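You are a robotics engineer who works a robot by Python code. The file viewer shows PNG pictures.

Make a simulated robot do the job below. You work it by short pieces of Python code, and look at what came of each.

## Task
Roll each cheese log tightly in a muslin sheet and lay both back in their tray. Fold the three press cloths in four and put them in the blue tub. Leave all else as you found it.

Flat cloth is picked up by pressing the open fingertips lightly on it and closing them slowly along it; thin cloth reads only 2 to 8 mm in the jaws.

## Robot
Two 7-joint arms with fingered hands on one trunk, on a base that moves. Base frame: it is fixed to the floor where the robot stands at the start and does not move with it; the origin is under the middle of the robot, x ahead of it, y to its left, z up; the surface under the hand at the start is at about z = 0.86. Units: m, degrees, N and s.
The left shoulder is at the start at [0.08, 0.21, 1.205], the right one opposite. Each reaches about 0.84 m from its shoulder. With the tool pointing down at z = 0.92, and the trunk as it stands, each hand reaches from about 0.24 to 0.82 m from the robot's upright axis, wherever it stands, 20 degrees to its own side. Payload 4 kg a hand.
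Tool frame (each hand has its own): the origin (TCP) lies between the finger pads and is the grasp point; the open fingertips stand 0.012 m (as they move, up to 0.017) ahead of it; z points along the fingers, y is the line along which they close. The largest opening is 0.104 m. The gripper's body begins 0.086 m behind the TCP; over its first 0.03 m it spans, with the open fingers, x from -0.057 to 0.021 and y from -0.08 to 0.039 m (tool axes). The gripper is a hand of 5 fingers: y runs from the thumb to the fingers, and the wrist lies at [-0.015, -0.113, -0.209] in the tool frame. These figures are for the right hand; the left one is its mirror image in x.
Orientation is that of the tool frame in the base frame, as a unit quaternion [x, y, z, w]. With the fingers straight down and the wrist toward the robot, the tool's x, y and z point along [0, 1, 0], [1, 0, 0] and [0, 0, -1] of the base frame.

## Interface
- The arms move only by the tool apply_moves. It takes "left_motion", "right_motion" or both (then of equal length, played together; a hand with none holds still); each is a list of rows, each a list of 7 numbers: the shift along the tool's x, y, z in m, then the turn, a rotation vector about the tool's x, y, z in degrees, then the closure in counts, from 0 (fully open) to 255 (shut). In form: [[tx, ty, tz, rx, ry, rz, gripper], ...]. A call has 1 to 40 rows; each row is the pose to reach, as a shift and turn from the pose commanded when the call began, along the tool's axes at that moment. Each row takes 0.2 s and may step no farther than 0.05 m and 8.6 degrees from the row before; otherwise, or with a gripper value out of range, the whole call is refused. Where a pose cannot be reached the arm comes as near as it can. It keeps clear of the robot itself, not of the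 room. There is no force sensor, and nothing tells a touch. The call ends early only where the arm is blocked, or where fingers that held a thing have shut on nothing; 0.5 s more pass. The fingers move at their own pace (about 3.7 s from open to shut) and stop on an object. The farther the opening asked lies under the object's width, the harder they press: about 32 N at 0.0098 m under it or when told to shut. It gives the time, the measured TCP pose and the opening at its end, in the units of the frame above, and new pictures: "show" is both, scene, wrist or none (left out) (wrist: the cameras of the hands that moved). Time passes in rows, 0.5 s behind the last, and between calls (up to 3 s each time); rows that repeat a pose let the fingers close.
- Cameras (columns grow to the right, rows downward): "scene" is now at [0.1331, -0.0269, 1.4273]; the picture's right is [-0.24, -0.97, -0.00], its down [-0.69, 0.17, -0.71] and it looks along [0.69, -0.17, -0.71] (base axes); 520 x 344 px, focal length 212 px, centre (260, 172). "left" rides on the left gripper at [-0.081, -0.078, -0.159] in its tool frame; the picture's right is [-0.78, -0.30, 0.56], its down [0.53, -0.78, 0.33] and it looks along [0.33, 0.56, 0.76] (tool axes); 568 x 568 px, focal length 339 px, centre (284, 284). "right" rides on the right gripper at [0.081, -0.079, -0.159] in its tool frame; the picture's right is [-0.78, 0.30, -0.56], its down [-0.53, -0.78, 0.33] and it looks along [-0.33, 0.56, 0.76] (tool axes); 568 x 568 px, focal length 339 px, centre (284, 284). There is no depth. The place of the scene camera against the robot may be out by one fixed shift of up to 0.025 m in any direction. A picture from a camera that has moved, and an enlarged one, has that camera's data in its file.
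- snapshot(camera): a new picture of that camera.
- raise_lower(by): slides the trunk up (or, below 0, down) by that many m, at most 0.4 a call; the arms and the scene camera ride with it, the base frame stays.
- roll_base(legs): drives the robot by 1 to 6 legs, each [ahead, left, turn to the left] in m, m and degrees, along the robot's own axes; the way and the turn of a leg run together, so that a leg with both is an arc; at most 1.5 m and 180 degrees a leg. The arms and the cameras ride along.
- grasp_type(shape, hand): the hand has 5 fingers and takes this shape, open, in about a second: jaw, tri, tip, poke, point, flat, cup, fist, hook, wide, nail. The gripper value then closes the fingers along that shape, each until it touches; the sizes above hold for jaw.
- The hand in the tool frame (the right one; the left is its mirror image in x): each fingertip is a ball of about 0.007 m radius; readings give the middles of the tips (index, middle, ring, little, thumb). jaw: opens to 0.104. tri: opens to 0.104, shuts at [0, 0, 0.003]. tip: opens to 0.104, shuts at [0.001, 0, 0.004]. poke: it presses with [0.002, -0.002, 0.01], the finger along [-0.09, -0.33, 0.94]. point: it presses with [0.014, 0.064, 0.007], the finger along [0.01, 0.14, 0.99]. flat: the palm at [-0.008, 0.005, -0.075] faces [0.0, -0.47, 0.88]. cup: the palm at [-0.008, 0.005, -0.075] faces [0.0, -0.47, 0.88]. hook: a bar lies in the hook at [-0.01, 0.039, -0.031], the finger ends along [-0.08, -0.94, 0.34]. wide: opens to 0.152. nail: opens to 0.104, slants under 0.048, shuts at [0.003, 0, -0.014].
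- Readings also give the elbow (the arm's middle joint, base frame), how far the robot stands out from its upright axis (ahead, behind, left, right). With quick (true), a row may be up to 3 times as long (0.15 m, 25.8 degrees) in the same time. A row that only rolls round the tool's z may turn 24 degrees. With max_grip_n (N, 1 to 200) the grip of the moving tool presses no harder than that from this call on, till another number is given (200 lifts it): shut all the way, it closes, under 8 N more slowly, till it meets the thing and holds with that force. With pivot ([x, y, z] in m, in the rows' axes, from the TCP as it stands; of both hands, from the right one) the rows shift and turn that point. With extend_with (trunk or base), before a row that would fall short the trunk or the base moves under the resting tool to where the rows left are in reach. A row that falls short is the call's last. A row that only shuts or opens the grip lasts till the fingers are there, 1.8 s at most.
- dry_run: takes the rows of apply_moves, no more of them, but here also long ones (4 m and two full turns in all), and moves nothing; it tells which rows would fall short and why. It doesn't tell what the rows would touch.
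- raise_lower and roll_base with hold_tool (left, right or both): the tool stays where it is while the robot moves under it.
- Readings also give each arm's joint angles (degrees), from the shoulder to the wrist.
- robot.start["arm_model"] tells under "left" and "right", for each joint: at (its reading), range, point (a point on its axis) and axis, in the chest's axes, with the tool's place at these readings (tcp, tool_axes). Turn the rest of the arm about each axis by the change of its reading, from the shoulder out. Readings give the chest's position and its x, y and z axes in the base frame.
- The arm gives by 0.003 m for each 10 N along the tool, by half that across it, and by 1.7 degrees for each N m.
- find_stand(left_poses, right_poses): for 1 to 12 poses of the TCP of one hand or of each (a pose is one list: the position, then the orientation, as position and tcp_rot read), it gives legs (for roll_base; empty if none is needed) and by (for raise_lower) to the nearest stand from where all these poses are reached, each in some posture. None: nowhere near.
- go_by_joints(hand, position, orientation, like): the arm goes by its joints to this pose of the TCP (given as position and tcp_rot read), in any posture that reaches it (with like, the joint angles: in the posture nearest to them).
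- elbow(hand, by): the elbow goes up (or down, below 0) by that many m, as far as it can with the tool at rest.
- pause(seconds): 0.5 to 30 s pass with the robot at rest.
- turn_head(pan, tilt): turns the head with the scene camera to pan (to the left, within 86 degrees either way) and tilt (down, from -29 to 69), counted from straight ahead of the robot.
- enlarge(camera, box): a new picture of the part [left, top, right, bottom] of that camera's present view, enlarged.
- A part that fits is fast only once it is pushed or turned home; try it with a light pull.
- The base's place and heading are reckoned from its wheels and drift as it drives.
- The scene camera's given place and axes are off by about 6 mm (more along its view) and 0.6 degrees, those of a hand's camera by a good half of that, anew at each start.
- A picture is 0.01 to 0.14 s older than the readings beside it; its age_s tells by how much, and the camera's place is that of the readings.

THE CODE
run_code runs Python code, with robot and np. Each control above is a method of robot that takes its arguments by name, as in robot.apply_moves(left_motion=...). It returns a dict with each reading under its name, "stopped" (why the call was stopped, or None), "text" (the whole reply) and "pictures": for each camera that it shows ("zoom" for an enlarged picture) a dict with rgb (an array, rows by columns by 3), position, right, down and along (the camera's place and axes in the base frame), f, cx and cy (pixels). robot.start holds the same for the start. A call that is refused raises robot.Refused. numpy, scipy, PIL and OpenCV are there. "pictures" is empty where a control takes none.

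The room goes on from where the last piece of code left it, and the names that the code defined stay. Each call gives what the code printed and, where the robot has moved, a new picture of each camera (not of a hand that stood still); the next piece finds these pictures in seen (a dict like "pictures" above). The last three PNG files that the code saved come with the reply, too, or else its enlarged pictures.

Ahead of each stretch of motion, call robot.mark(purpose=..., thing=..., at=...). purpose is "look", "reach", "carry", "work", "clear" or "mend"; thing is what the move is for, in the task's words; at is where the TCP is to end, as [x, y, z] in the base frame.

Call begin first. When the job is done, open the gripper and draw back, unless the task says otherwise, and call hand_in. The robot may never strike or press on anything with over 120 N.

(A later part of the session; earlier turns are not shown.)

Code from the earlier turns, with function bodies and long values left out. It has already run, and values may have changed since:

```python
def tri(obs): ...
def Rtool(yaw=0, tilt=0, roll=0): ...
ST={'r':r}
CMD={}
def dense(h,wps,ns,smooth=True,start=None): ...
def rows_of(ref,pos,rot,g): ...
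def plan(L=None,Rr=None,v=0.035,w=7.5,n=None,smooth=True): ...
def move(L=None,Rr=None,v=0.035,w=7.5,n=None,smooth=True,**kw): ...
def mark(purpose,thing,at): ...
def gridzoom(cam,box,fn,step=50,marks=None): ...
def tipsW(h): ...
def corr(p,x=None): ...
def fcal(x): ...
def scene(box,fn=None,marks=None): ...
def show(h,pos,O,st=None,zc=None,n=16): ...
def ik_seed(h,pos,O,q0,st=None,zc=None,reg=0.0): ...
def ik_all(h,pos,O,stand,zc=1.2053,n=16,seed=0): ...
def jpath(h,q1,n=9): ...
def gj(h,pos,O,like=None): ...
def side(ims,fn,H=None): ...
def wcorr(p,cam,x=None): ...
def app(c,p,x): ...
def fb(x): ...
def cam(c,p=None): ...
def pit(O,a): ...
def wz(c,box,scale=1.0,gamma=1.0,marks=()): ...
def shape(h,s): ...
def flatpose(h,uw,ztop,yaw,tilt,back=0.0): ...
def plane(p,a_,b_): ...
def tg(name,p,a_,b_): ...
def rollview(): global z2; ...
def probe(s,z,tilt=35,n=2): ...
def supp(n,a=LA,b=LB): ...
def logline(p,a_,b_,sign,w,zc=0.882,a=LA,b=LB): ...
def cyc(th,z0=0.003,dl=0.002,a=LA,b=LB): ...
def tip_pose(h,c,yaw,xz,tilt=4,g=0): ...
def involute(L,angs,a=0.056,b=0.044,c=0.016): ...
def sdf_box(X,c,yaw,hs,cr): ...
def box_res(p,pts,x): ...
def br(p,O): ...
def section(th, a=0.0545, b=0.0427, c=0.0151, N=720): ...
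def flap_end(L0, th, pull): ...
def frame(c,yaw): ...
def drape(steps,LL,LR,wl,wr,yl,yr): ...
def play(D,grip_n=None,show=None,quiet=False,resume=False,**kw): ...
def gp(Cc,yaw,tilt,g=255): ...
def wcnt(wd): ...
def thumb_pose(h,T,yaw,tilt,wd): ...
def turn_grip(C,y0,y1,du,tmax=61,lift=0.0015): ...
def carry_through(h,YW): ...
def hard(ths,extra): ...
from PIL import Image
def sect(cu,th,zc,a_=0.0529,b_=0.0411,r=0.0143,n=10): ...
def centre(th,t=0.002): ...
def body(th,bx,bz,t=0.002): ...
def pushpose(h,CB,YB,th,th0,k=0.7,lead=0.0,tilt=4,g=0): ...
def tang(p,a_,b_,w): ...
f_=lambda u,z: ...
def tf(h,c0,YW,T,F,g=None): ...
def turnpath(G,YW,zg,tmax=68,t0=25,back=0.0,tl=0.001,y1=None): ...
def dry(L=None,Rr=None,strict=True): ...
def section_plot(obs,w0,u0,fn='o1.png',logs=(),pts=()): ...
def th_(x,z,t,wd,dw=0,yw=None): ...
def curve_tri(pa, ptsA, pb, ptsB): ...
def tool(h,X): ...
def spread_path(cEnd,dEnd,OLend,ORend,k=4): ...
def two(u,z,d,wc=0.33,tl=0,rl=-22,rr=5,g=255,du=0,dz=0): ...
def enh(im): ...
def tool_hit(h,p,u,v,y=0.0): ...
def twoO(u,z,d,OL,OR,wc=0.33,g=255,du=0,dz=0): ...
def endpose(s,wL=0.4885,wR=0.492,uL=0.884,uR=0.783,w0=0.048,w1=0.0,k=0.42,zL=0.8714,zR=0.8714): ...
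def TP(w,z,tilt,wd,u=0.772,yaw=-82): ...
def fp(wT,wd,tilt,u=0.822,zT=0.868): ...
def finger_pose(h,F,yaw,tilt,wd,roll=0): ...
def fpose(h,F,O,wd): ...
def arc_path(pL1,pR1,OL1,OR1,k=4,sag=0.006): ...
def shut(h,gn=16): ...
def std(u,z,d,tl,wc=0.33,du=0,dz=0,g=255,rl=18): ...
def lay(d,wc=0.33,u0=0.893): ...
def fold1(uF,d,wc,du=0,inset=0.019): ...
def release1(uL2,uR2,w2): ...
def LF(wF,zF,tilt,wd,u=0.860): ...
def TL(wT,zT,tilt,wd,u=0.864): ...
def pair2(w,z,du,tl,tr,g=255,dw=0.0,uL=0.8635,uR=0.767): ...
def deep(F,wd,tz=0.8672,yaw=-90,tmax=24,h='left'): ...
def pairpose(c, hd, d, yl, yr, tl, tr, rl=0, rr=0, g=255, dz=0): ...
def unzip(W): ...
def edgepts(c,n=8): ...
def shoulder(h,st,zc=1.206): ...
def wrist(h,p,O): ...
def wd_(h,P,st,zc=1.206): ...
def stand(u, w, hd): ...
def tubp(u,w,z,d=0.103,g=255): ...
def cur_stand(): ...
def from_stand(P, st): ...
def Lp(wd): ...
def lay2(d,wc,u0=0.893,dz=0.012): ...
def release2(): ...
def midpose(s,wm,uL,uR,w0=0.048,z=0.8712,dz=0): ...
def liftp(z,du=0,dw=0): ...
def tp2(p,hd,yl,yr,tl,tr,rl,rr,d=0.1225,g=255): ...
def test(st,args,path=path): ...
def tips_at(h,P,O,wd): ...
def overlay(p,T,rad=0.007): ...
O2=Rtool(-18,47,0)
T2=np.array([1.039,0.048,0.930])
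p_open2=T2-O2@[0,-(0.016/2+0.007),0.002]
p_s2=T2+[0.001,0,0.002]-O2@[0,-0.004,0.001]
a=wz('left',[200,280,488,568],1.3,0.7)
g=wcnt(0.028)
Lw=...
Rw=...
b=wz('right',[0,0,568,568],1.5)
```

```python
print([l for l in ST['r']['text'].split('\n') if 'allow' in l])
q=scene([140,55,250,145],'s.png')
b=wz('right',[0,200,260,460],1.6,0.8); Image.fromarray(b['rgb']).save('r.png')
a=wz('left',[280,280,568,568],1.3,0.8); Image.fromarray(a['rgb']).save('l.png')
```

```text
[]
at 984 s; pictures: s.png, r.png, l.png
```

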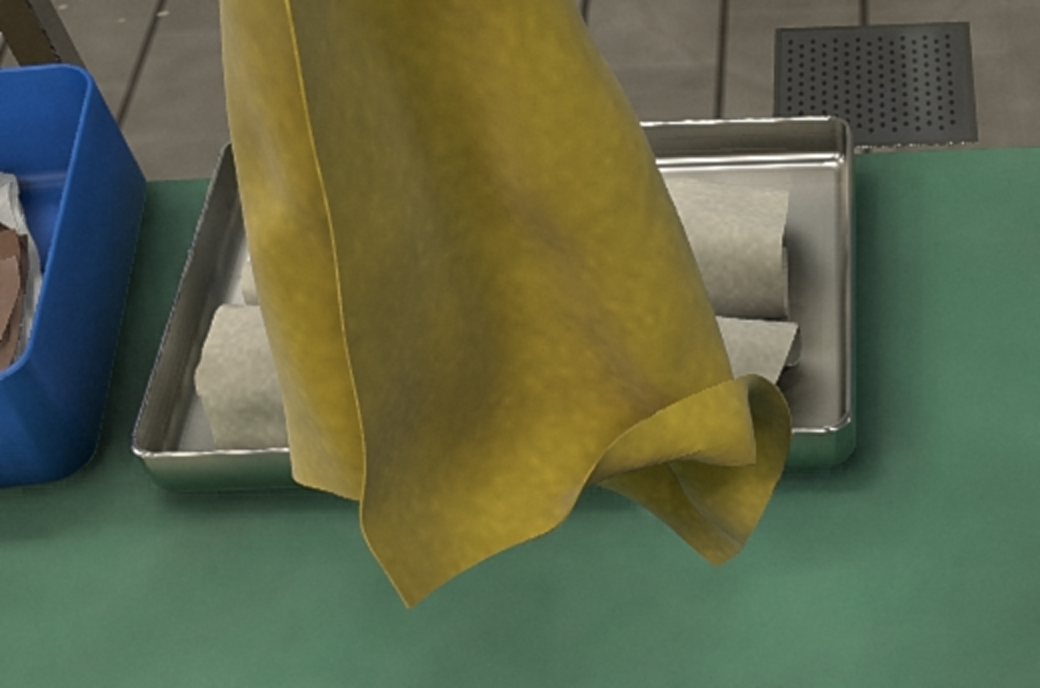

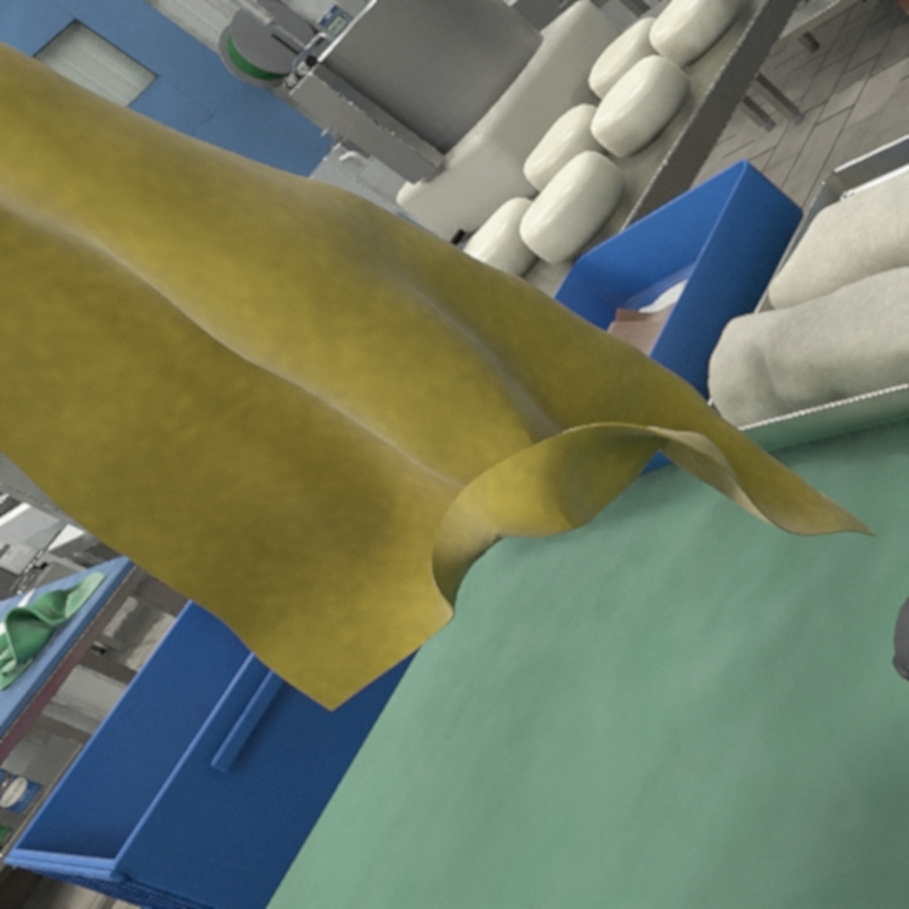

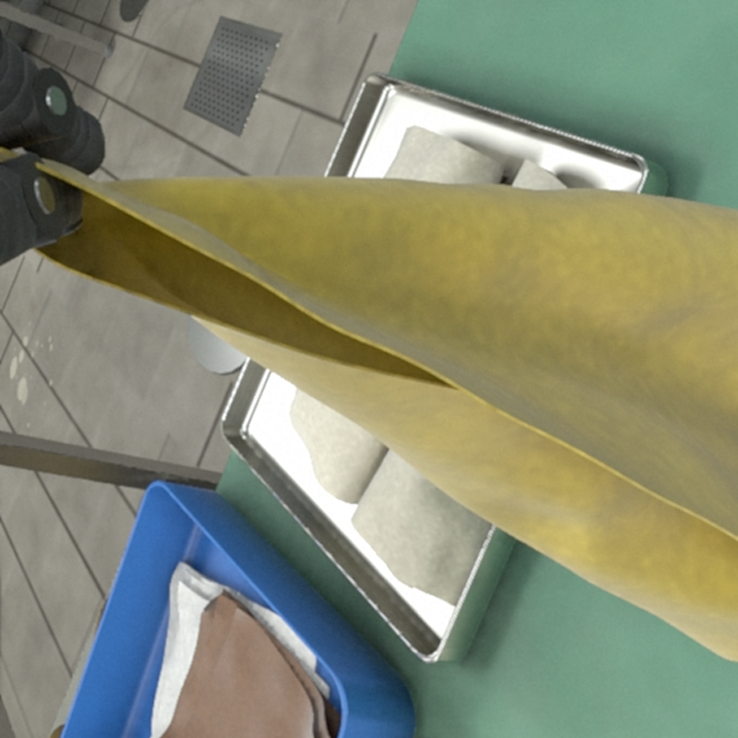

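```python
for nm,o in [('Y2',[(q,409,607),(b,332,709)]),('Y4',[(q,718,565),(b,872,534)]),('e2',[(q,555,528),(b,453,617)]),('cuff',[(q,755,463),(b,575,528)])]:
    X,res=tri(o); print(nm,np.round(X,4),res)
E1=curve_tri(q,[(385,570),(362,520),(364,450),(345,330),(330,210)],b,[(332,709),(270,668),(230,628),(190,600),(130,560),(60,510),(0,455)])
E2=curve_tri(q,[(450,578),(500,550)],b,[(332,709),(400,660),(453,617)])
```

```text
Y2 [0.7289 0.2866 1.0365] [array([1.5, 6.1]), array([-1.2, -5.5])]
Y4 [0.8455 0.2248 0.9203] [array([0.3, 0.8]), array([-0.3, -0.8])]
e2 [0.7601 0.2502 1.0318] [array([1.6, 7.7]), array([-1.8, -7.2])]
cuff [0.7821 0.1928 1.0343] [array([0.7, 4.7]), array([-1.3, -4.8])]
(385, 570) [0.7302 0.2884 1.0529] err 0.2 [281. 675.]
(362, 520) [0.7345 0.2901 1.0677] err 0.1 [240. 638.]
(364, 450) [0.7372 0.2824 1.0899] err 0.2 [179. 592.]
(345, 330) [0.7412 0.2756 1.124 ] err 0.5 [ 68. 516.]
(330, 210) [0.748  0.2714 1.1476] err 28.0 [  0. 455.]
(450, 578) [0.751  0.2818 1.0253] err 0.1 [412. 650.]
(500, 550) [0.7624 0.269  1.0239] err 0.6 [453. 617.]
at 984 s; pictures: none, as the robot has not moved
```

```python
g=wcnt(0.028)
for Lp,LO,Rp,RO in [((0.87,0.20,1.29),(40,25,0),(0.745,0.10,1.04),(-55,0,78)),((0.88,0.17,1.29),(45,28,-5),(0.755,0.08,1.04),(-60,0,78)),((0.88,0.20,1.29),(50,28,5),(0.755,0.11,1.04),(-55,0,78))]:
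    Lw=[((CMD['left'][0]+np.array(Lp))/2,Rtool((LO[0]-30)/2,(LO[1]+20)/2,(LO[2]+22)/2),255),(np.array(Lp),Rtool(*LO),255)]
    Rw=[((CMD['right'][0]+np.array(Rp))/2,Rtool(RO[0]/2,0,78),g),(np.array(Rp),Rtool(*RO),g)]
    print(Lp,LO,Rp,RO,end=' -> '); dry(Lw,Rw,strict=False)
```

```text
(0.87, 0.2, 1.29) (40, 25, 0) (0.745, 0.1, 1.04) (-55, 0, 78) -> left hand would fall short: row 2 (row 2: the arm would meet the robot's body; short by 0.04 m and 32.0 degrees; another posture of the arm reaches the last pose; with extend_with the robot looks for a place from which the rows are in reach)
(0.88, 0.17, 1.29) (45, 28, -5) (0.755, 0.08, 1.04) (-60, 0, 78) -> left hand would fall short: row 2 (row 2: the arm would meet the robot's body; short by 0.052 m and 35.0 degrees; another posture of the arm reaches the last pose; with extend_with the robot looks for a place from which the rows are in reach)
(0.88, 0.2, 1.29) (50, 28, 5) (0.755, 0.11, 1.04) (-55, 0, 78) -> left hand would fall short: row 1, 2 (row 1: the arm would meet the robot's body; short by 0.004 m and 3.0 degrees; another posture of the arm reaches the last pose; with extend_with the robot looks for a place from which the rows are in reach)
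at 984 s; pictures: scene
```

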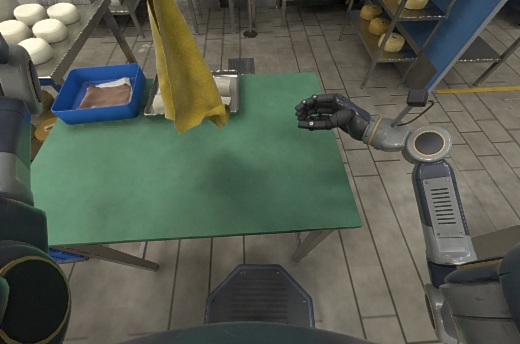

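```python
def ok(L=None,Rr=None):
    a={}
    for h,wps in (('left',L),('right',Rr)):
        if wps:
            pos,rot,g=dense(h,wps,[1]*len(wps),False); a[h+'_motion']=rows_of(CMD[h],pos,rot,g)
    t=robot.dry_run(**a)['text']
    return 'every row is in reach' in t
for Lp in [(0.86,0.22,1.285),(0.88,0.27,1.285)]:
  for tl in (30,45,60):
    for rl in (-20,0,20):
        best=None
        for yw in (10,20,30,40,50,60):
            LO=(yw,tl,rl)
            Lw=[((CMD['left'][0]+np.array(Lp))/2,Rtool((LO[0]-30)/2,(LO[1]+20)/2,(LO[2]+22)/2),255),(np.array(Lp),Rtool(*LO),255)]
            if ok(Lw): best=yw
            else: break
        print(Lp,tl,rl,best)
```

```text
(0.86, 0.22, 1.285) 30 -20 30
(0.86, 0.22, 1.285) 30 0 20
(0.86, 0.22, 1.285) 30 20 10
(0.86, 0.22, 1.285) 45 -20 20
(0.86, 0.22, 1.285) 45 0 20
(0.86, 0.22, 1.285) 45 20 20
(0.86, 0.22, 1.285) 60 -20 30
(0.86, 0.22, 1.285) 60 0 20
(0.86, 0.22, 1.285) 60 20 20
(0.88, 0.27, 1.285) 30 -20 30
(0.88, 0.27, 1.285) 30 0 20
(0.88, 0.27, 1.285) 30 20 20
(0.88, 0.27, 1.285) 45 -20 30
(0.88, 0.27, 1.285) 45 0 30
(0.88, 0.27, 1.285) 45 20 20
(0.88, 0.27, 1.285) 60 -20 40
(0.88, 0.27, 1.285) 60 0 30
(0.88, 0.27, 1.285) 60 20 30
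at 984 s; pictures: scene
```

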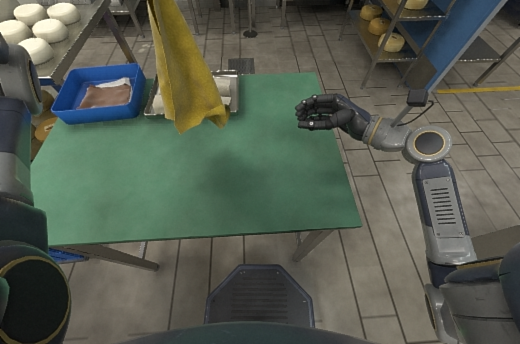

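```python
Lp=np.array([0.86,0.22,1.288]); LO=(26,30,-20)
Lw=[((CMD['left'][0]+Lp)/2,Rtool((LO[0]-30)/2,(LO[1]+20)/2,(LO[2]+22)/2),255),(Lp,Rtool(*LO),255)]
Rw=[(np.array([0.752,0.035,1.04]),Rtool(-17,0,78),g),(np.array([0.74,0.05,1.04]),Rtool(-35,0,78),g)]
dry(Lw,Rw)
mark('work','yellow press cloth, turn its free corner to the right hand',Lp)
move(Lw,Rw,n=[7,7],resume=True)
ST['r']=robot.pause(seconds=3)
q=scene([150,20,300,150],'s.png')
b=wz('right',[0,100,360,460],1.6,0.8); Image.fromarray(b['rgb']).save('r.png')
```

```text
every row is in reach
t=987.7 stopped: None base [ 0.3118  0.1345 -2.6   ] chest z 1.205
  left [0.8601 0.2216 1.2882] ytr [ 26.1  30.3 -19.9] err mm [0.1 1.6 0.2] w 0.0000 elbow [0.67 0.46 1.28] q [  22  106  -59  101   37 -115   93]
  right [0.7407 0.0506 1.0397] ytr [-34.5   0.6  77.8] err mm [ 0.7  0.6 -0.3] w 0.0279 elbow [ 0.32 -0.24  0.96] q [ 106   34 -136  134  -18  -35  122]
at 991 s; pictures: scene, right, left, s.png, r.png
```

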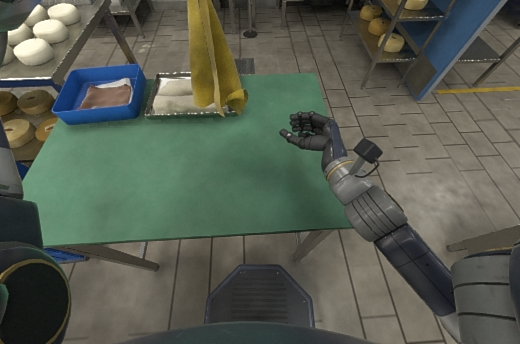

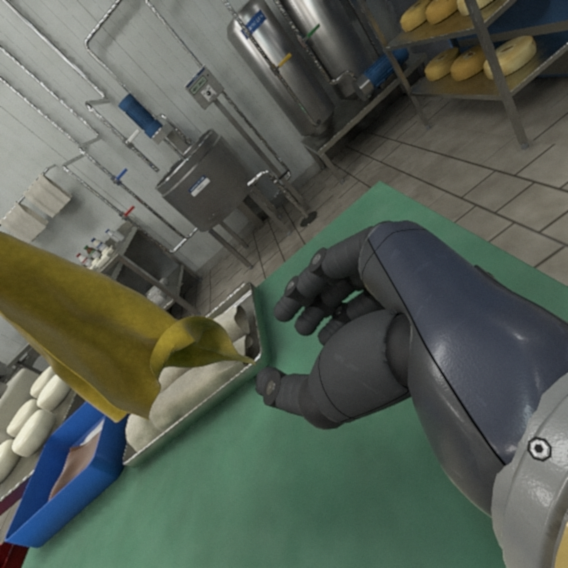

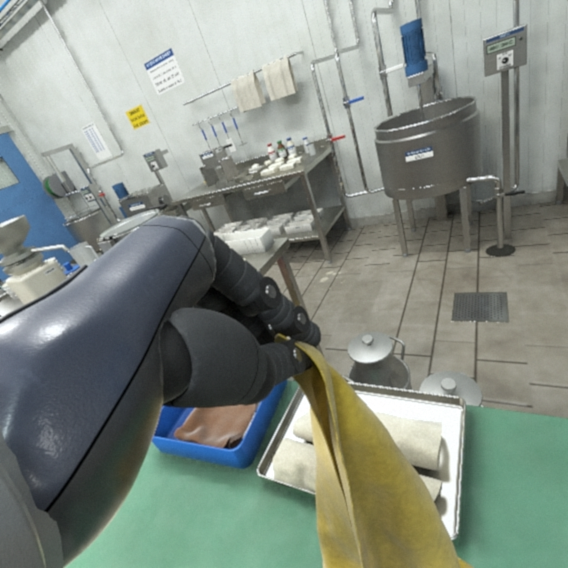

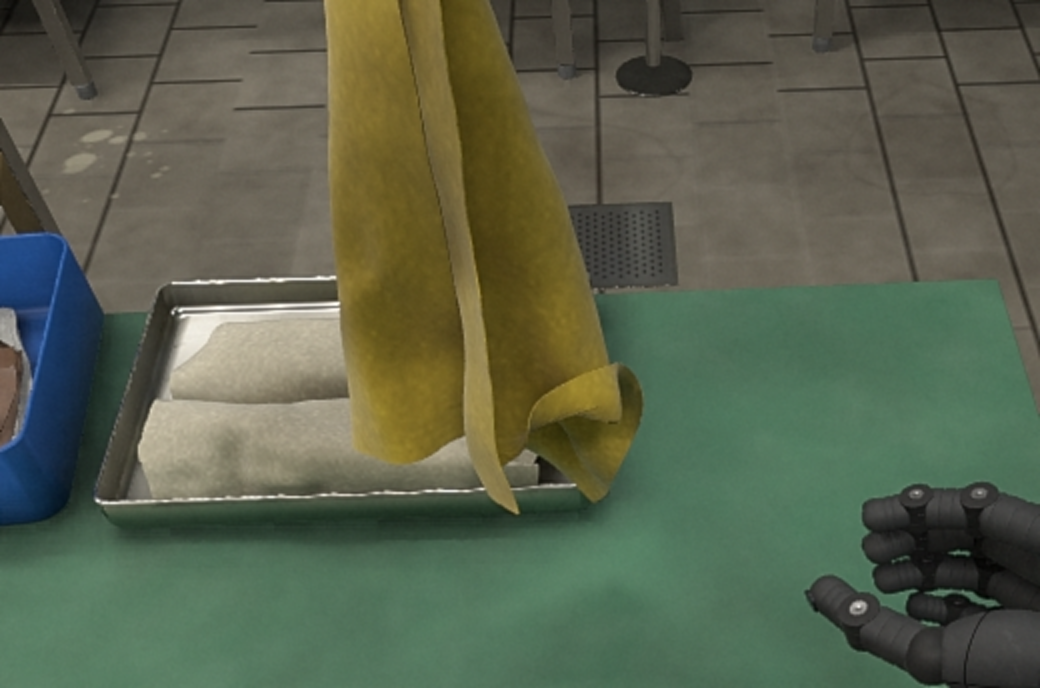

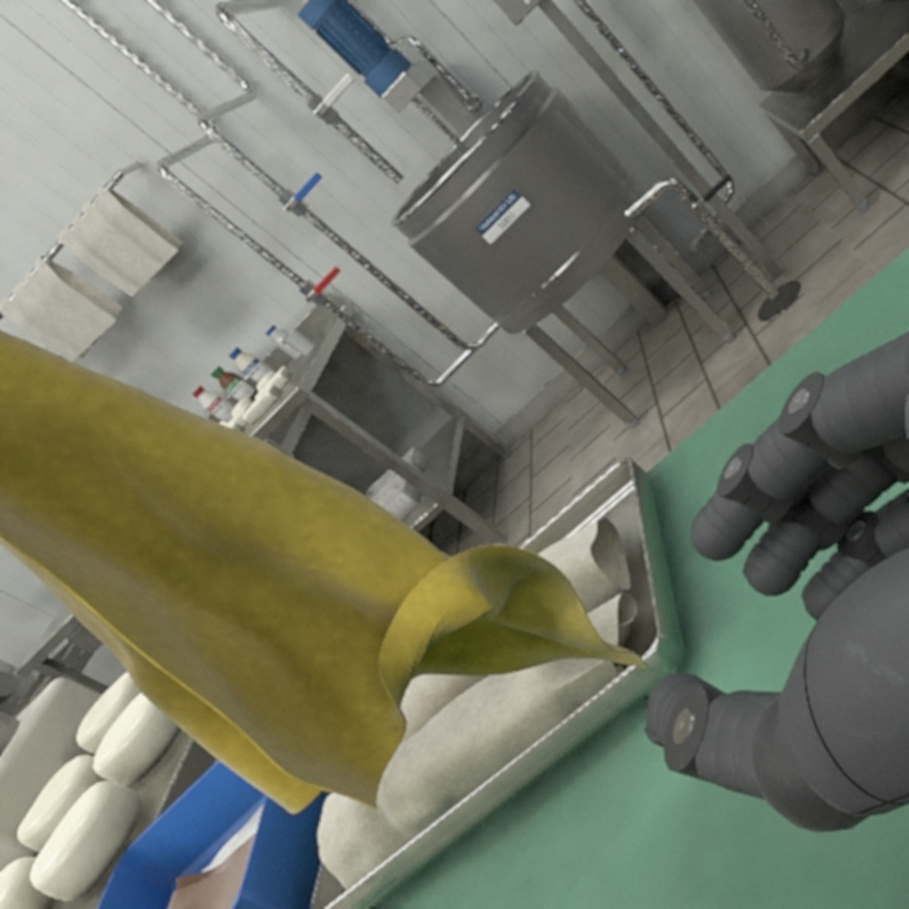

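```python
for nm,o in [('Y2',[(q,517,514),(b,377,807)]),('Y4',[(q,596,502),(b,647,665)]),('inner nose',[(q,400,463),(b,296,813)])]:
    X,res=tri(o); print(nm,np.round(X,4),res)
q2=scene([205,85,245,125]); b2=wz('right',[105,365,175,435],1.2,0.7)
side([q2['rgb'],b2['rgb']],'w.png',688); print(q2['rgb'].shape,b2['rgb'].shape)
```

```text
Y2 [0.7896 0.1981 1.0249] [array([-0.3,  1.9]), array([-0.6, -2.6])]
Y4 [0.9149 0.1734 0.9062] [array([-0.2,  0.7]), array([-0.2, -0.7])]
inner nose [0.8224 0.2528 1.0244] [array([-0.7,  4.5]), array([-1.2, -5.4])]
(688, 1040, 3) (682, 682, 3)
at 991 s; pictures: w.png
```

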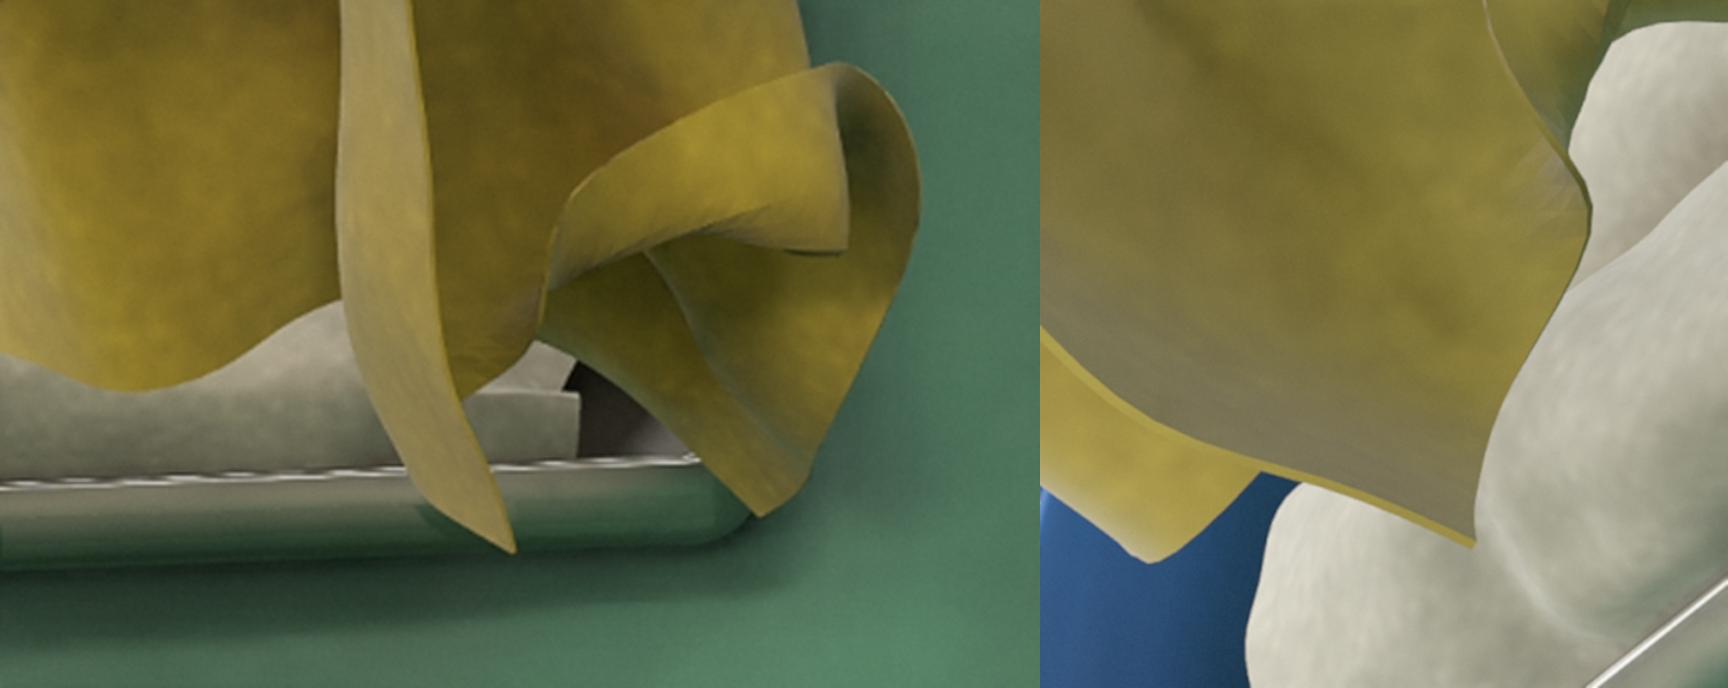

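```python
s=682/688
print(tri([(q2,513,552),(b2,435*s,545*s)]))
E1=curve_tri(q2,[(490,480),(455,390),(437,280),(428,150)],b2,np.array([(435,545),(370,515),(300,490),(220,468),(150,445),(100,420),(50,380),(0,330)])*s)
E2=curve_tri(q2,[(465,525),(422,498)],b2,np.array([(435,545),(438,500),(448,450),(470,390),(500,340),(530,285),(550,230)])*s)
E3=curve_tri(q2,[(465,396),(510,365),(535,340)],b2,np.array([(470,390),(500,340),(530,285),(550,230),(545,190),(520,150),(470,80)])*s)
```

```text
(array([0.7888, 0.1977, 1.0252]), [array([-1.6,  9. ]), array([ -3.3, -14.4])])
(490, 480) [0.7858 0.1978 1.0431] err 0.6 [233. 468.]
(455, 390) [0.7878 0.2003 1.0568] err 0.6 [ 68. 391.]
(437, 280) [0.7952 0.2025 1.0644] err 63.2 [  0. 327.]
(428, 150) [0.8039 0.2049 1.0679] err 217.0 [  0. 327.]
(465, 525) [0.8004 0.2052 1.0206] err 0.6 [437. 480.]
(422, 498) [0.8102 0.2123 1.0163] err 0.5 [443. 451.]
(465, 396) [0.8331 0.2078 1.0134] err 0.5 [540. 242.]
(510, 365) [0.8319 0.2003 1.02  ] err 0.5 [534. 179.]
(535, 340) [0.8298 0.1958 1.0264] err 0.5 [507. 137.]
at 991 s; pictures: none, as the robot has not moved
```

```python
g=wcnt(0.025)
Pc=np.array([0.7985,0.2045,1.0365])
for ps,rl in [(-54,88),(-54,78),(-46,88),(-46,78),(-38,85)]:
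    O=Rtool(ps,0,rl); Pg=Pc-O@[0,0,0.003]
    Rw=[(Pg-O@[0,-0.035,0.055],Rtool((ps-35)/2,0,(rl+78)/2),g),(Pg-O@[0,0,0.04],O,g),(Pg,O,g)]
    print(ps,rl,end=' '); dry(None,Rw,strict=False)
```

```text
-54 88 every row is in reach
-54 78 every row is in reach
-46 88 every row is in reach
-46 78 every row is in reach
-38 85 every row is in reach
at 991 s; pictures: scene
```

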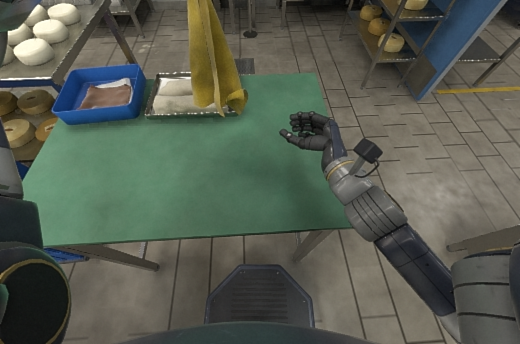

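```python
ps,rl=-52,86
O=Rtool(ps,0,rl); Pg=Pc-O@[0,0,0.003]
Rw=[(Pg-O@[0,0.035,0.062],Rtool((ps-35)/2,0,(rl+78)/2),g),(Pg-O@[0,0,0.04],O,g),(Pg,O,g)]
print(np.round([w[0] for w in Rw],3)); dry(None,Rw)
mark('reach','yellow press cloth, second corner',Pg)
move(None,Rw,n=[4,3,4])
q2=scene([195,85,255,135]); b2=wz('right',[190,270,350,430],1.2,0.7)
side([q2['rgb'],b2['rgb']],'w.png',688)
```

```text
[[0.726 0.192 1.041]
 [0.765 0.178 1.039]
 [0.796 0.203 1.037]]
every row is in reach
t=994.1 stopped: None base [ 0.3118  0.1345 -2.6   ] chest z 1.204
  left [0.8601 0.2217 1.2881] ytr [ 26.1  30.3 -20. ] err mm [0.1 1.7 0.1] w 0.0000 elbow [0.67 0.46 1.28] q [  22  106  -59  101   37 -116   93]
  right [0.7965 0.2028 1.0359] ytr [-52.9  -0.9  85.9] err mm [ 0.4  0.1 -0.8] w 0.0250 elbow [ 0.35 -0.02  0.91] q [  72  -15 -120  104  -78  -47  145]
at 994 s; pictures: scene, right, w.png
```

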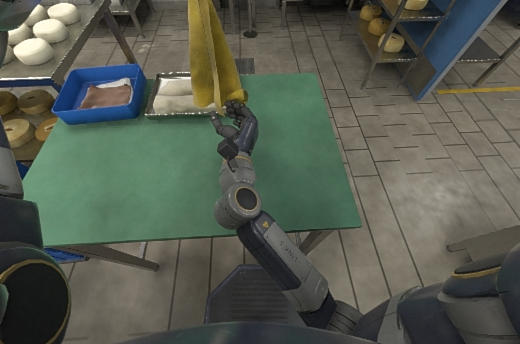

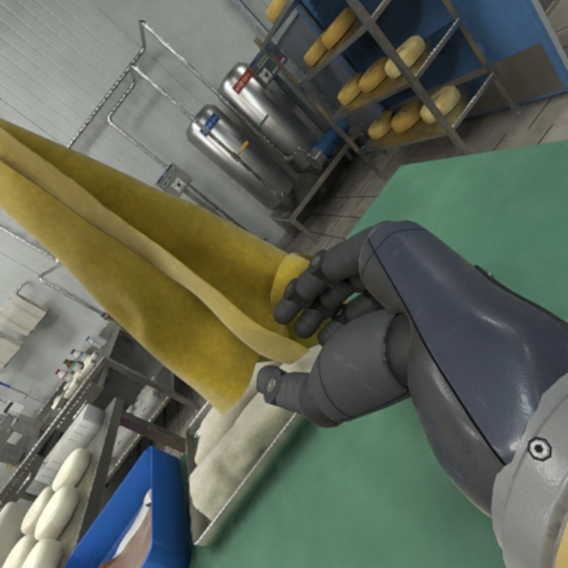

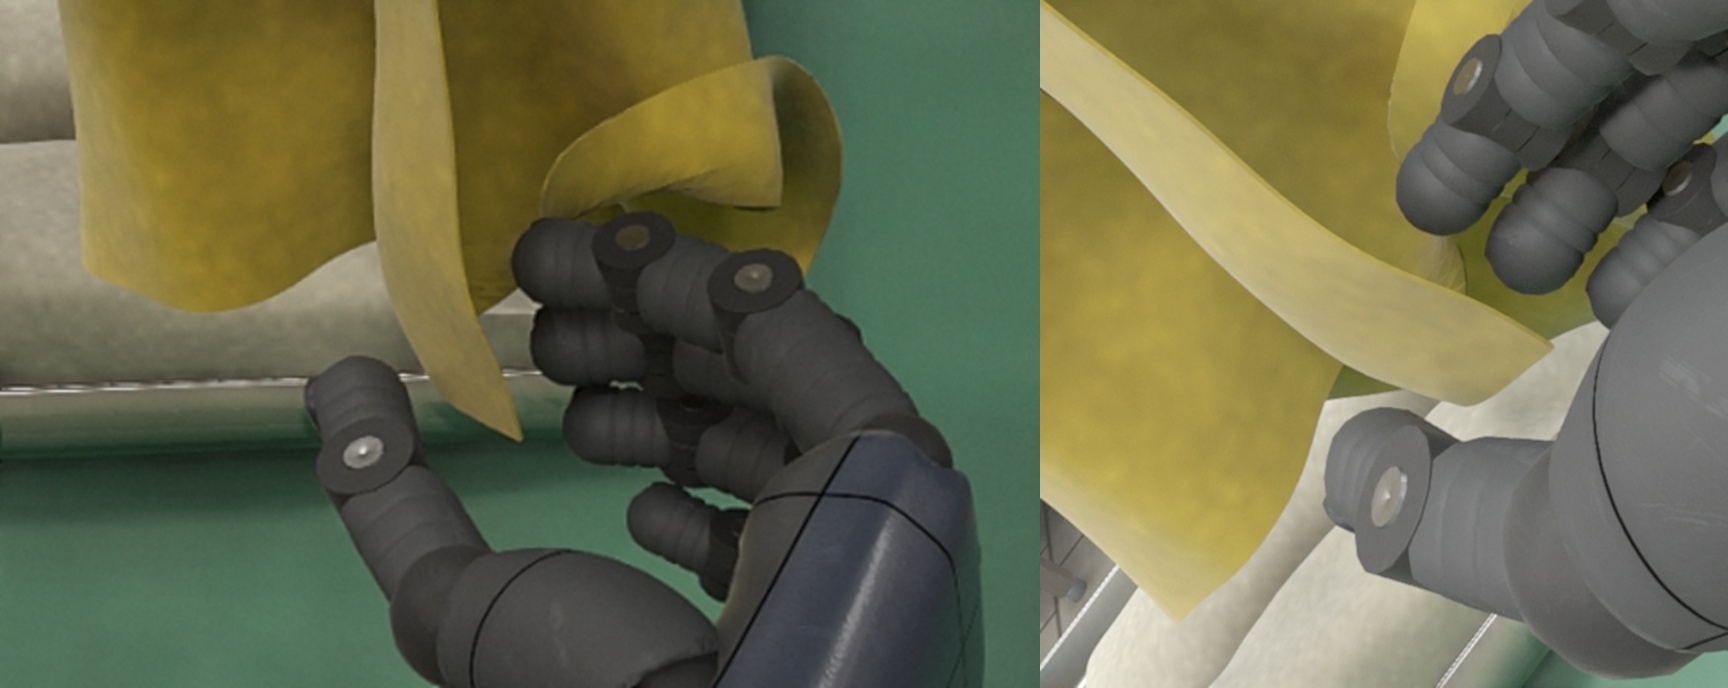

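```python
print('corner in tool',np.round(tool('right',tri([(q2,521,440),(b2,(1553-1040)*682/688,348*682/688)])[0]),4))
shut('right',16)
q2=scene([195,85,255,135]); b2=wz('right',[190,270,350,430],1.2,0.7)
side([q2['rgb'],b2['rgb']],'w.png',688)
```

```text
corner in tool [-0.0155  0.0033 -0.0032]
width 0.0 [[0.0014, 0.0075, 0.0054], [-0.012, 0.0016, 0.0046], [-0.0291, -0.0001, -0.0005], [-0.0421, 0.0013, -0.0114], [-0.0032, -0.006, 0.0034]]
at 996 s; pictures: scene, right, w.png
```

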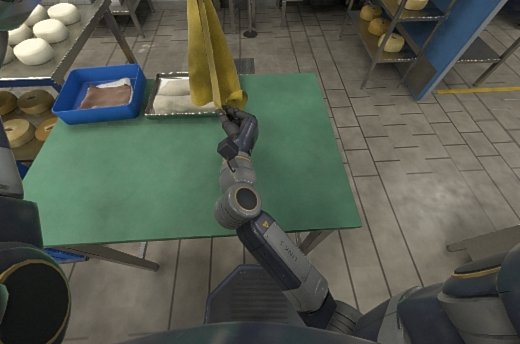

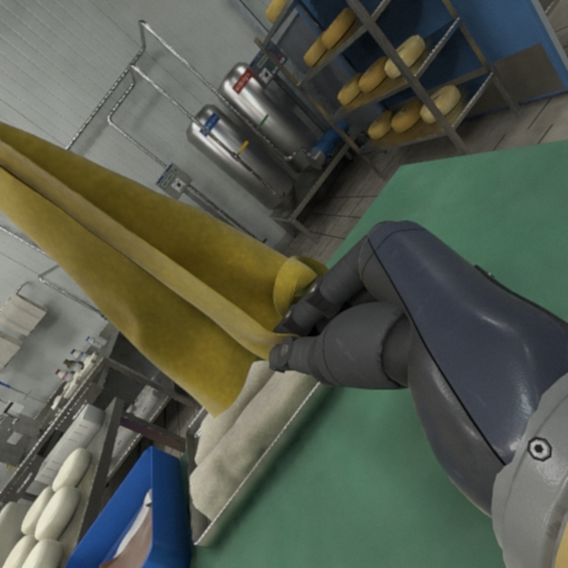

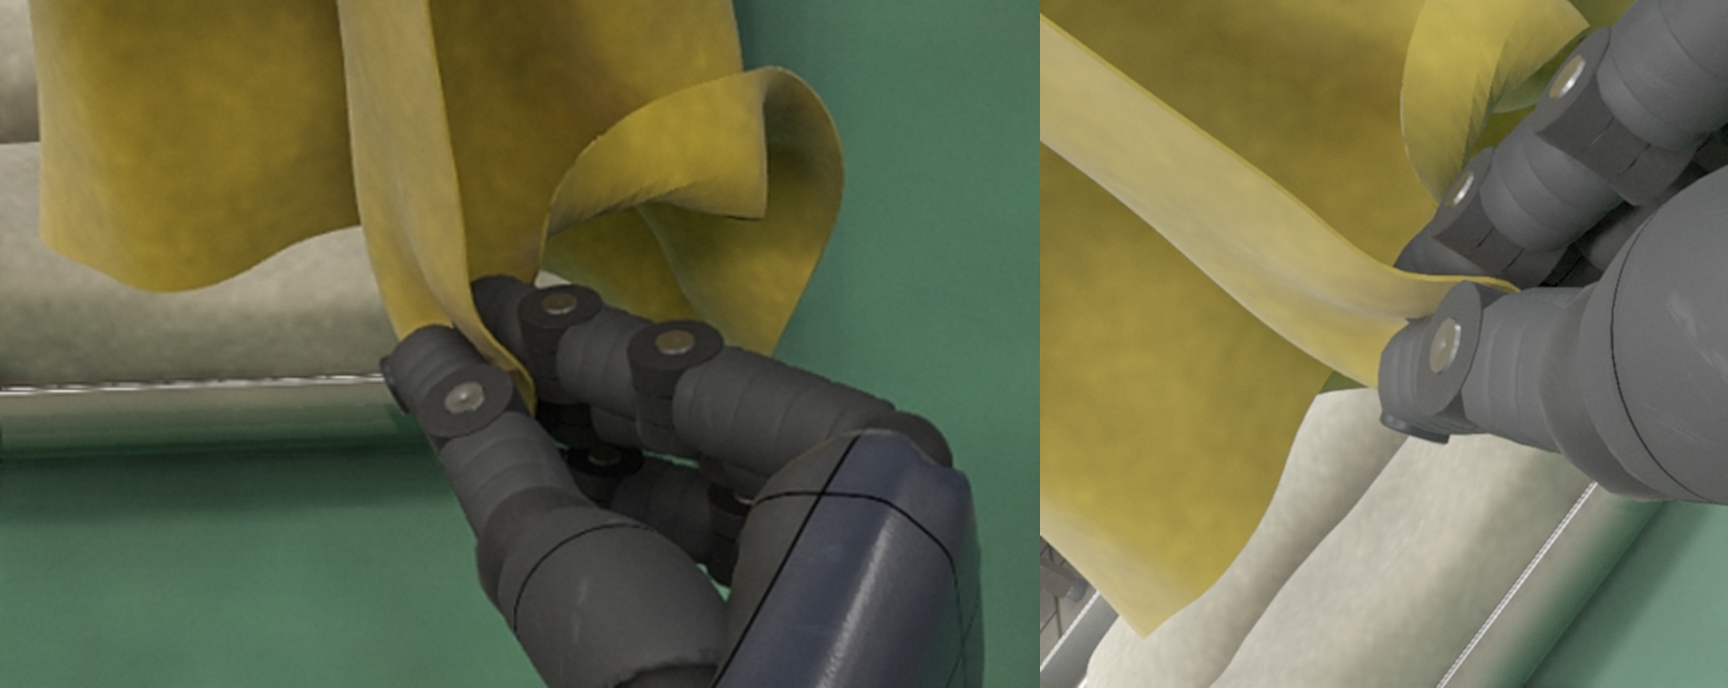

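```python
e=std(0.80,1.20,0.258,0,wc=0.20)
Lw=[(np.array([0.84,0.25,1.285]),Rtool(11,24,-20),255),(np.array([0.82,0.28,1.27]),Rtool(2,15,-20),255),(np.array([0.805,0.315,1.235]),Rtool(0,6,-19),255),e[0]]
Rw=[(np.array([0.795,0.14,1.075]),Rtool(-25,0,80),255),(np.array([0.80,0.092,1.122]),Rtool(0,0,65),255),(np.array([0.80,0.074,1.175]),Rtool(0,0,40),255),e[1]]
print([round(float(np.linalg.norm(a[0]-b[0])),3) for a,b in zip(Lw,Rw)])
dry(Lw,Rw)
mark('work','yellow press cloth, spread it out',e[1][0])
move(Lw,Rw,n=[5,5,5,5],resume=True)
ST['r']=robot.pause(seconds=1.5)
q=scene([100,0,380,230],'s.png')
```

```text
[0.241, 0.24, 0.248, 0.258]
right hand would fall short: row 2, 3, 4 (row 2: joint 1 at its end (1 is at the shoulder); short by 0.04 m and 18.0 degrees; another posture of the arm reaches the last pose; with extend_with the robot looks for a place from which the rows are in reach)
Traceback (most recent call last):
  File "code441", line 5, in <module>
    dry(Lw,Rw)
    ~~~^^^^^^^
  File "code161", line 9, in dry
    if strict and 'every row is in reach' not in r['text']: raise RuntimeError('dry run short')
                                                            ^^^^^^^^^^^^^^^^^^^^^^^^^^^^^^^^^^^
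RuntimeError: dry run short
at 997 s; pictures: scene
```

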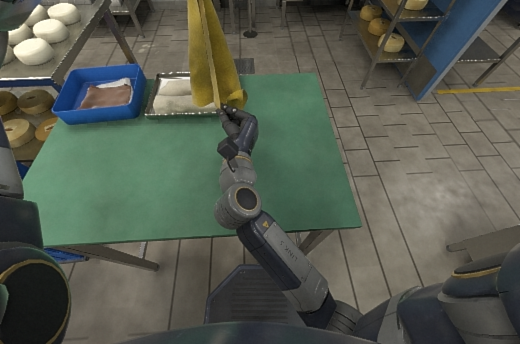

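```python
def tryR(ws):
    Rw=[(np.array(p),Rtool(*o),255) for p,o in ws]+[e[1]]
    print(ws,end=' -> '); dry(None,Rw,strict=False); return Rw
tryR([((0.80,0.15,1.05),(-25,0,80)),((0.80,0.12,1.06),(0,0,78)),((0.80,0.09,1.11),(0,0,62)),((0.80,0.074,1.175),(0,0,40))])
tryR([((0.82,0.17,1.05),(-25,0,80)),((0.84,0.14,1.06),(0,0,78)),((0.83,0.10,1.11),(0,0,62)),((0.81,0.074,1.175),(0,0,40))])
tryR([((0.82,0.17,1.06),(-35,0,65)),((0.84,0.13,1.09),(-20,0,45)),((0.83,0.10,1.13),(-8,0,32)),((0.81,0.074,1.175),(0,0,24))])
tryR([((0.82,0.17,1.06),(-35,15,70)),((0.84,0.13,1.09),(-15,20,55)),((0.83,0.10,1.13),(0,15,40)),((0.81,0.074,1.175),(0,8,28))]);
```

```text
[((0.8, 0.15, 1.05), (-25, 0, 80)), ((0.8, 0.12, 1.06), (0, 0, 78)), ((0.8, 0.09, 1.11), (0, 0, 62)), ((0.8, 0.074, 1.175), (0, 0, 40))] -> right hand would fall short: row 2, 3, 4, 5 (row 2: joint 1 at its end (1 is at the shoulder); short by 0.012 m and 8.0 degrees; another posture of the arm reaches the last pose; with extend_with the robot looks for a place from which the rows are in reach)
[((0.82, 0.17, 1.05), (-25, 0, 80)), ((0.84, 0.14, 1.06), (0, 0, 78)), ((0.83, 0.1, 1.11), (0, 0, 62)), ((0.81, 0.074, 1.175), (0, 0, 40))] -> right hand would fall short: row 2, 3, 4, 5 (row 2: joint 1 at its end (1 is at the shoulder); short by 0.017 m and 11.0 degrees; another posture of the arm reaches the last pose; with extend_with the robot looks for a place from which the rows are in reach)
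[((0.82, 0.17, 1.06), (-35, 0, 65)), ((0.84, 0.13, 1.09), (-20, 0, 45)), ((0.83, 0.1, 1.13), (-8, 0, 32)), ((0.81, 0.074, 1.175), (0, 0, 24))] -> right hand would fall short: row 2, 3, 4, 5 (row 2: joint 1, 2 at its end (1 is at the shoulder); short by 0.006 m and 3.0 degrees; another posture of the arm reaches the last pose; with extend_with the robot looks for a place from which the rows are in reach)
[((0.82, 0.17, 1.06), (-35, 15, 70)), ((0.84, 0.13, 1.09), (-15, 20, 55)), ((0.83, 0.1, 1.13), (0, 15, 40)), ((0.81, 0.074, 1.175), (0, 8, 28))] -> right hand would fall short: row 3, 4, 5 (row 3: joint 1, 2 at its end (1 is at the shoulder); short by 0.021 m and 9.0 degrees; another posture of the arm reaches the last pose; with extend_with the robot looks for a place from which the rows are in reach)
at 997 s; pictures: scene
```

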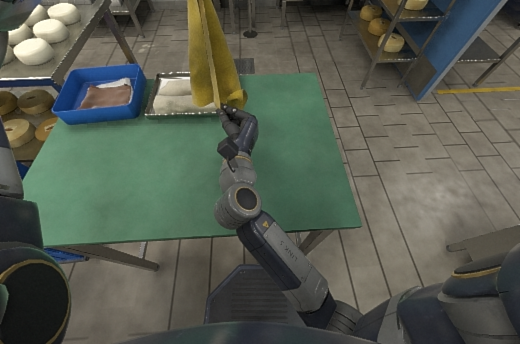

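```python
tryR([((0.78,0.12,1.05),(-48,0,82)),((0.76,0.05,1.06),(-35,0,78)),((0.77,0.03,1.08),(-5,0,74)),((0.79,0.05,1.13),(0,0,55))])
tryR([((0.80,0.12,1.06),(-50,0,80)),((0.80,0.06,1.09),(-40,0,72)),((0.80,0.05,1.12),(-15,0,60)),((0.80,0.06,1.16),(0,0,42))])
tryR([((0.79,0.10,1.07),(-52,0,80)),((0.78,0.03,1.10),(-42,0,70)),((0.79,0.03,1.13),(-15,0,58)),((0.80,0.05,1.17),(0,0,40))])
tryR([((0.77,0.12,1.04),(-45,0,82)),((0.74,0.05,1.04),(-35,0,78)),((0.752,0.035,1.04),(-17,0,78)),((0.765,0.02,1.04),(0,0,78)),((0.79,0.05,1.13),(0,0,55))]);
```

```text
[((0.78, 0.12, 1.05), (-48, 0, 82)), ((0.76, 0.05, 1.06), (-35, 0, 78)), ((0.77, 0.03, 1.08), (-5, 0, 74)), ((0.79, 0.05, 1.13), (0, 0, 55))] -> every row is in reach
[((0.8, 0.12, 1.06), (-50, 0, 80)), ((0.8, 0.06, 1.09), (-40, 0, 72)), ((0.8, 0.05, 1.12), (-15, 0, 60)), ((0.8, 0.06, 1.16), (0, 0, 42))] -> right hand would fall short: row 3, 4, 5 (row 3: joint 1 at its end (1 is at the shoulder); short by 0.019 m and 17.0 degrees; another posture of the arm reaches the last pose; with extend_with the robot looks for a place from which the rows are in reach)
[((0.79, 0.1, 1.07), (-52, 0, 80)), ((0.78, 0.03, 1.1), (-42, 0, 70)), ((0.79, 0.03, 1.13), (-15, 0, 58)), ((0.8, 0.05, 1.17), (0, 0, 40))] -> every row is in reach
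[((0.77, 0.12, 1.04), (-45, 0, 82)), ((0.74, 0.05, 1.04), (-35, 0, 78)), ((0.752, 0.035, 1.04), (-17, 0, 78)), ((0.765, 0.02, 1.04), (0, 0, 78)), ((0.79, 0.05, 1.13), (0, 0, 55))] -> every row is in reach
at 997 s; pictures: scene
```

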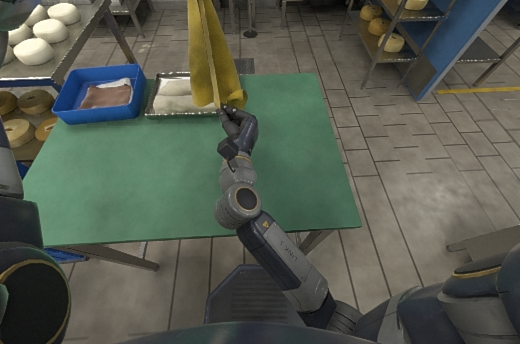

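```python
Rw=[(np.array(p),Rtool(*o),255) for p,o in [((0.78,0.11,1.065),(-50,0,82)),((0.762,0.035,1.085),(-38,0,76)),((0.772,0.025,1.11),(-8,0,68)),((0.79,0.05,1.16),(0,0,45))]]+[e[1]]
Lw=[(np.array(p),Rtool(*o),255) for p,o in [((0.835,0.21,1.277),(12,26,-20)),((0.81,0.20,1.257),(0,20,-20)),((0.80,0.225,1.245),(0,13,-20)),((0.80,0.29,1.22),(0,6,-19))]]+[e[0]]
D=plan(Lw,Rw,n=[4,4,5,4,4])
print(np.round(np.linalg.norm(D['left'][0]-D['right'][0],axis=1),3))
r=robot.dry_run(**{h+'_motion':rows_of(CMD[h],*D[h]) for h in D}); print(r['text'].split('\n')[0])
assert 'every row is in reach' in r['text']
mark('work','yellow press cloth, spread it out',e[1][0])
play(D,resume=True)
ST['r']=robot.pause(seconds=1.5)
q=scene([100,0,380,230],'s.png')
```

```text
[0.252 0.247 0.243 0.241 0.241 0.243 0.244 0.243 0.241 0.24  0.241 0.242 0.243 0.243 0.243 0.245 0.248 0.25  0.253 0.256 0.258]
every row is in reach
t=1003.3 stopped: None base [ 0.3118  0.1345 -2.6   ] chest z 1.204
  left [0.8002 0.3293 1.2004] ytr [  0.2  -0.1 -18. ] err mm [0.2 0.3 0.4] w 0.0000 elbow [0.57 0.59 1.18] q [ 56  89 -43 103  82 -99  50]
  right [0.8001 0.0712 1.1995] ytr [-0.1 -0.2 18.1] err mm [ 0.1  0.2 -0.5] w 0.0000 elbow [ 0.65 -0.22  1.19] q [  24   90  -45   99   66 -104   65]
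at 1005 s; pictures: scene, right, left, s.png
```

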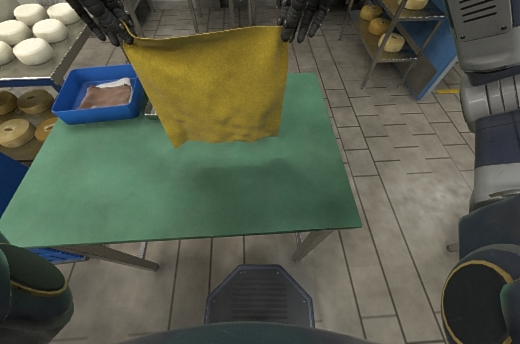

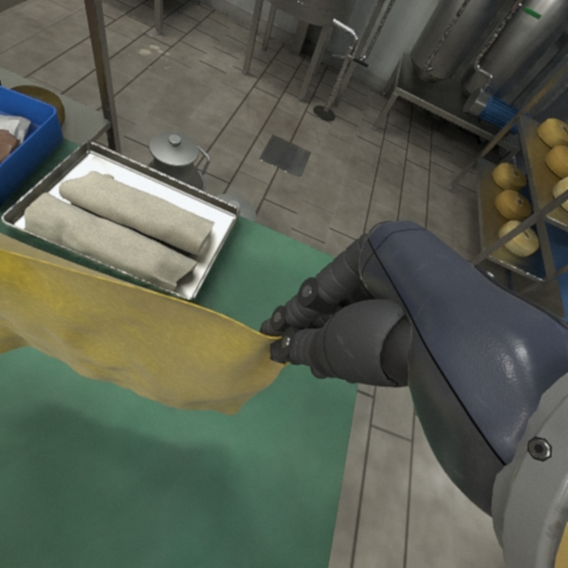

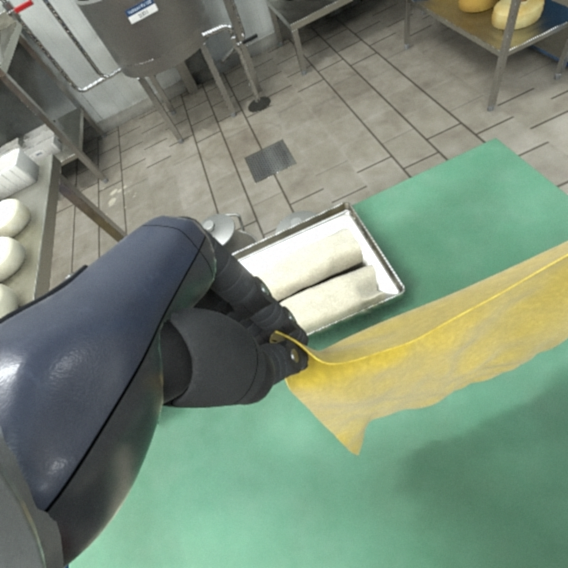

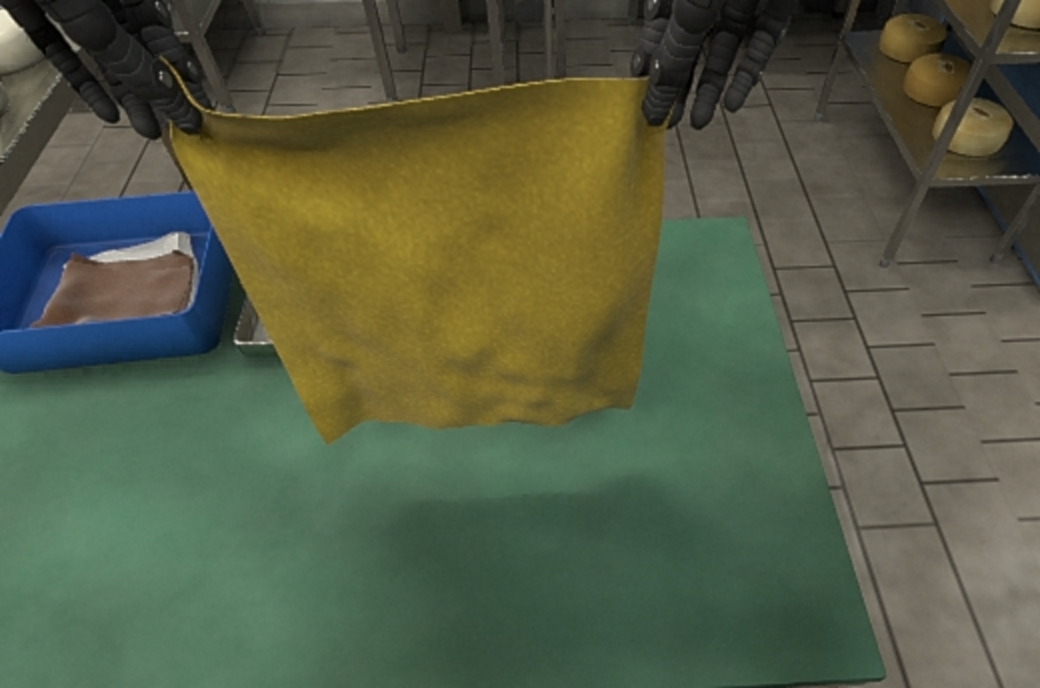

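```python
q=scene([165,105,295,165],'s.png')
a=wz('left',[280,220,568,508],1.4,1.0); b=wz('right',[0,200,300,500],1.4,1.0)
side([a['rgb'],b['rgb']],'w.png')
print(a['rgb'].shape)
A=cam('left');Bc=cam('right');Q=cam('scene')
```

```text
(795, 795, 3)
at 1005 s; pictures: s.png, w.png
```

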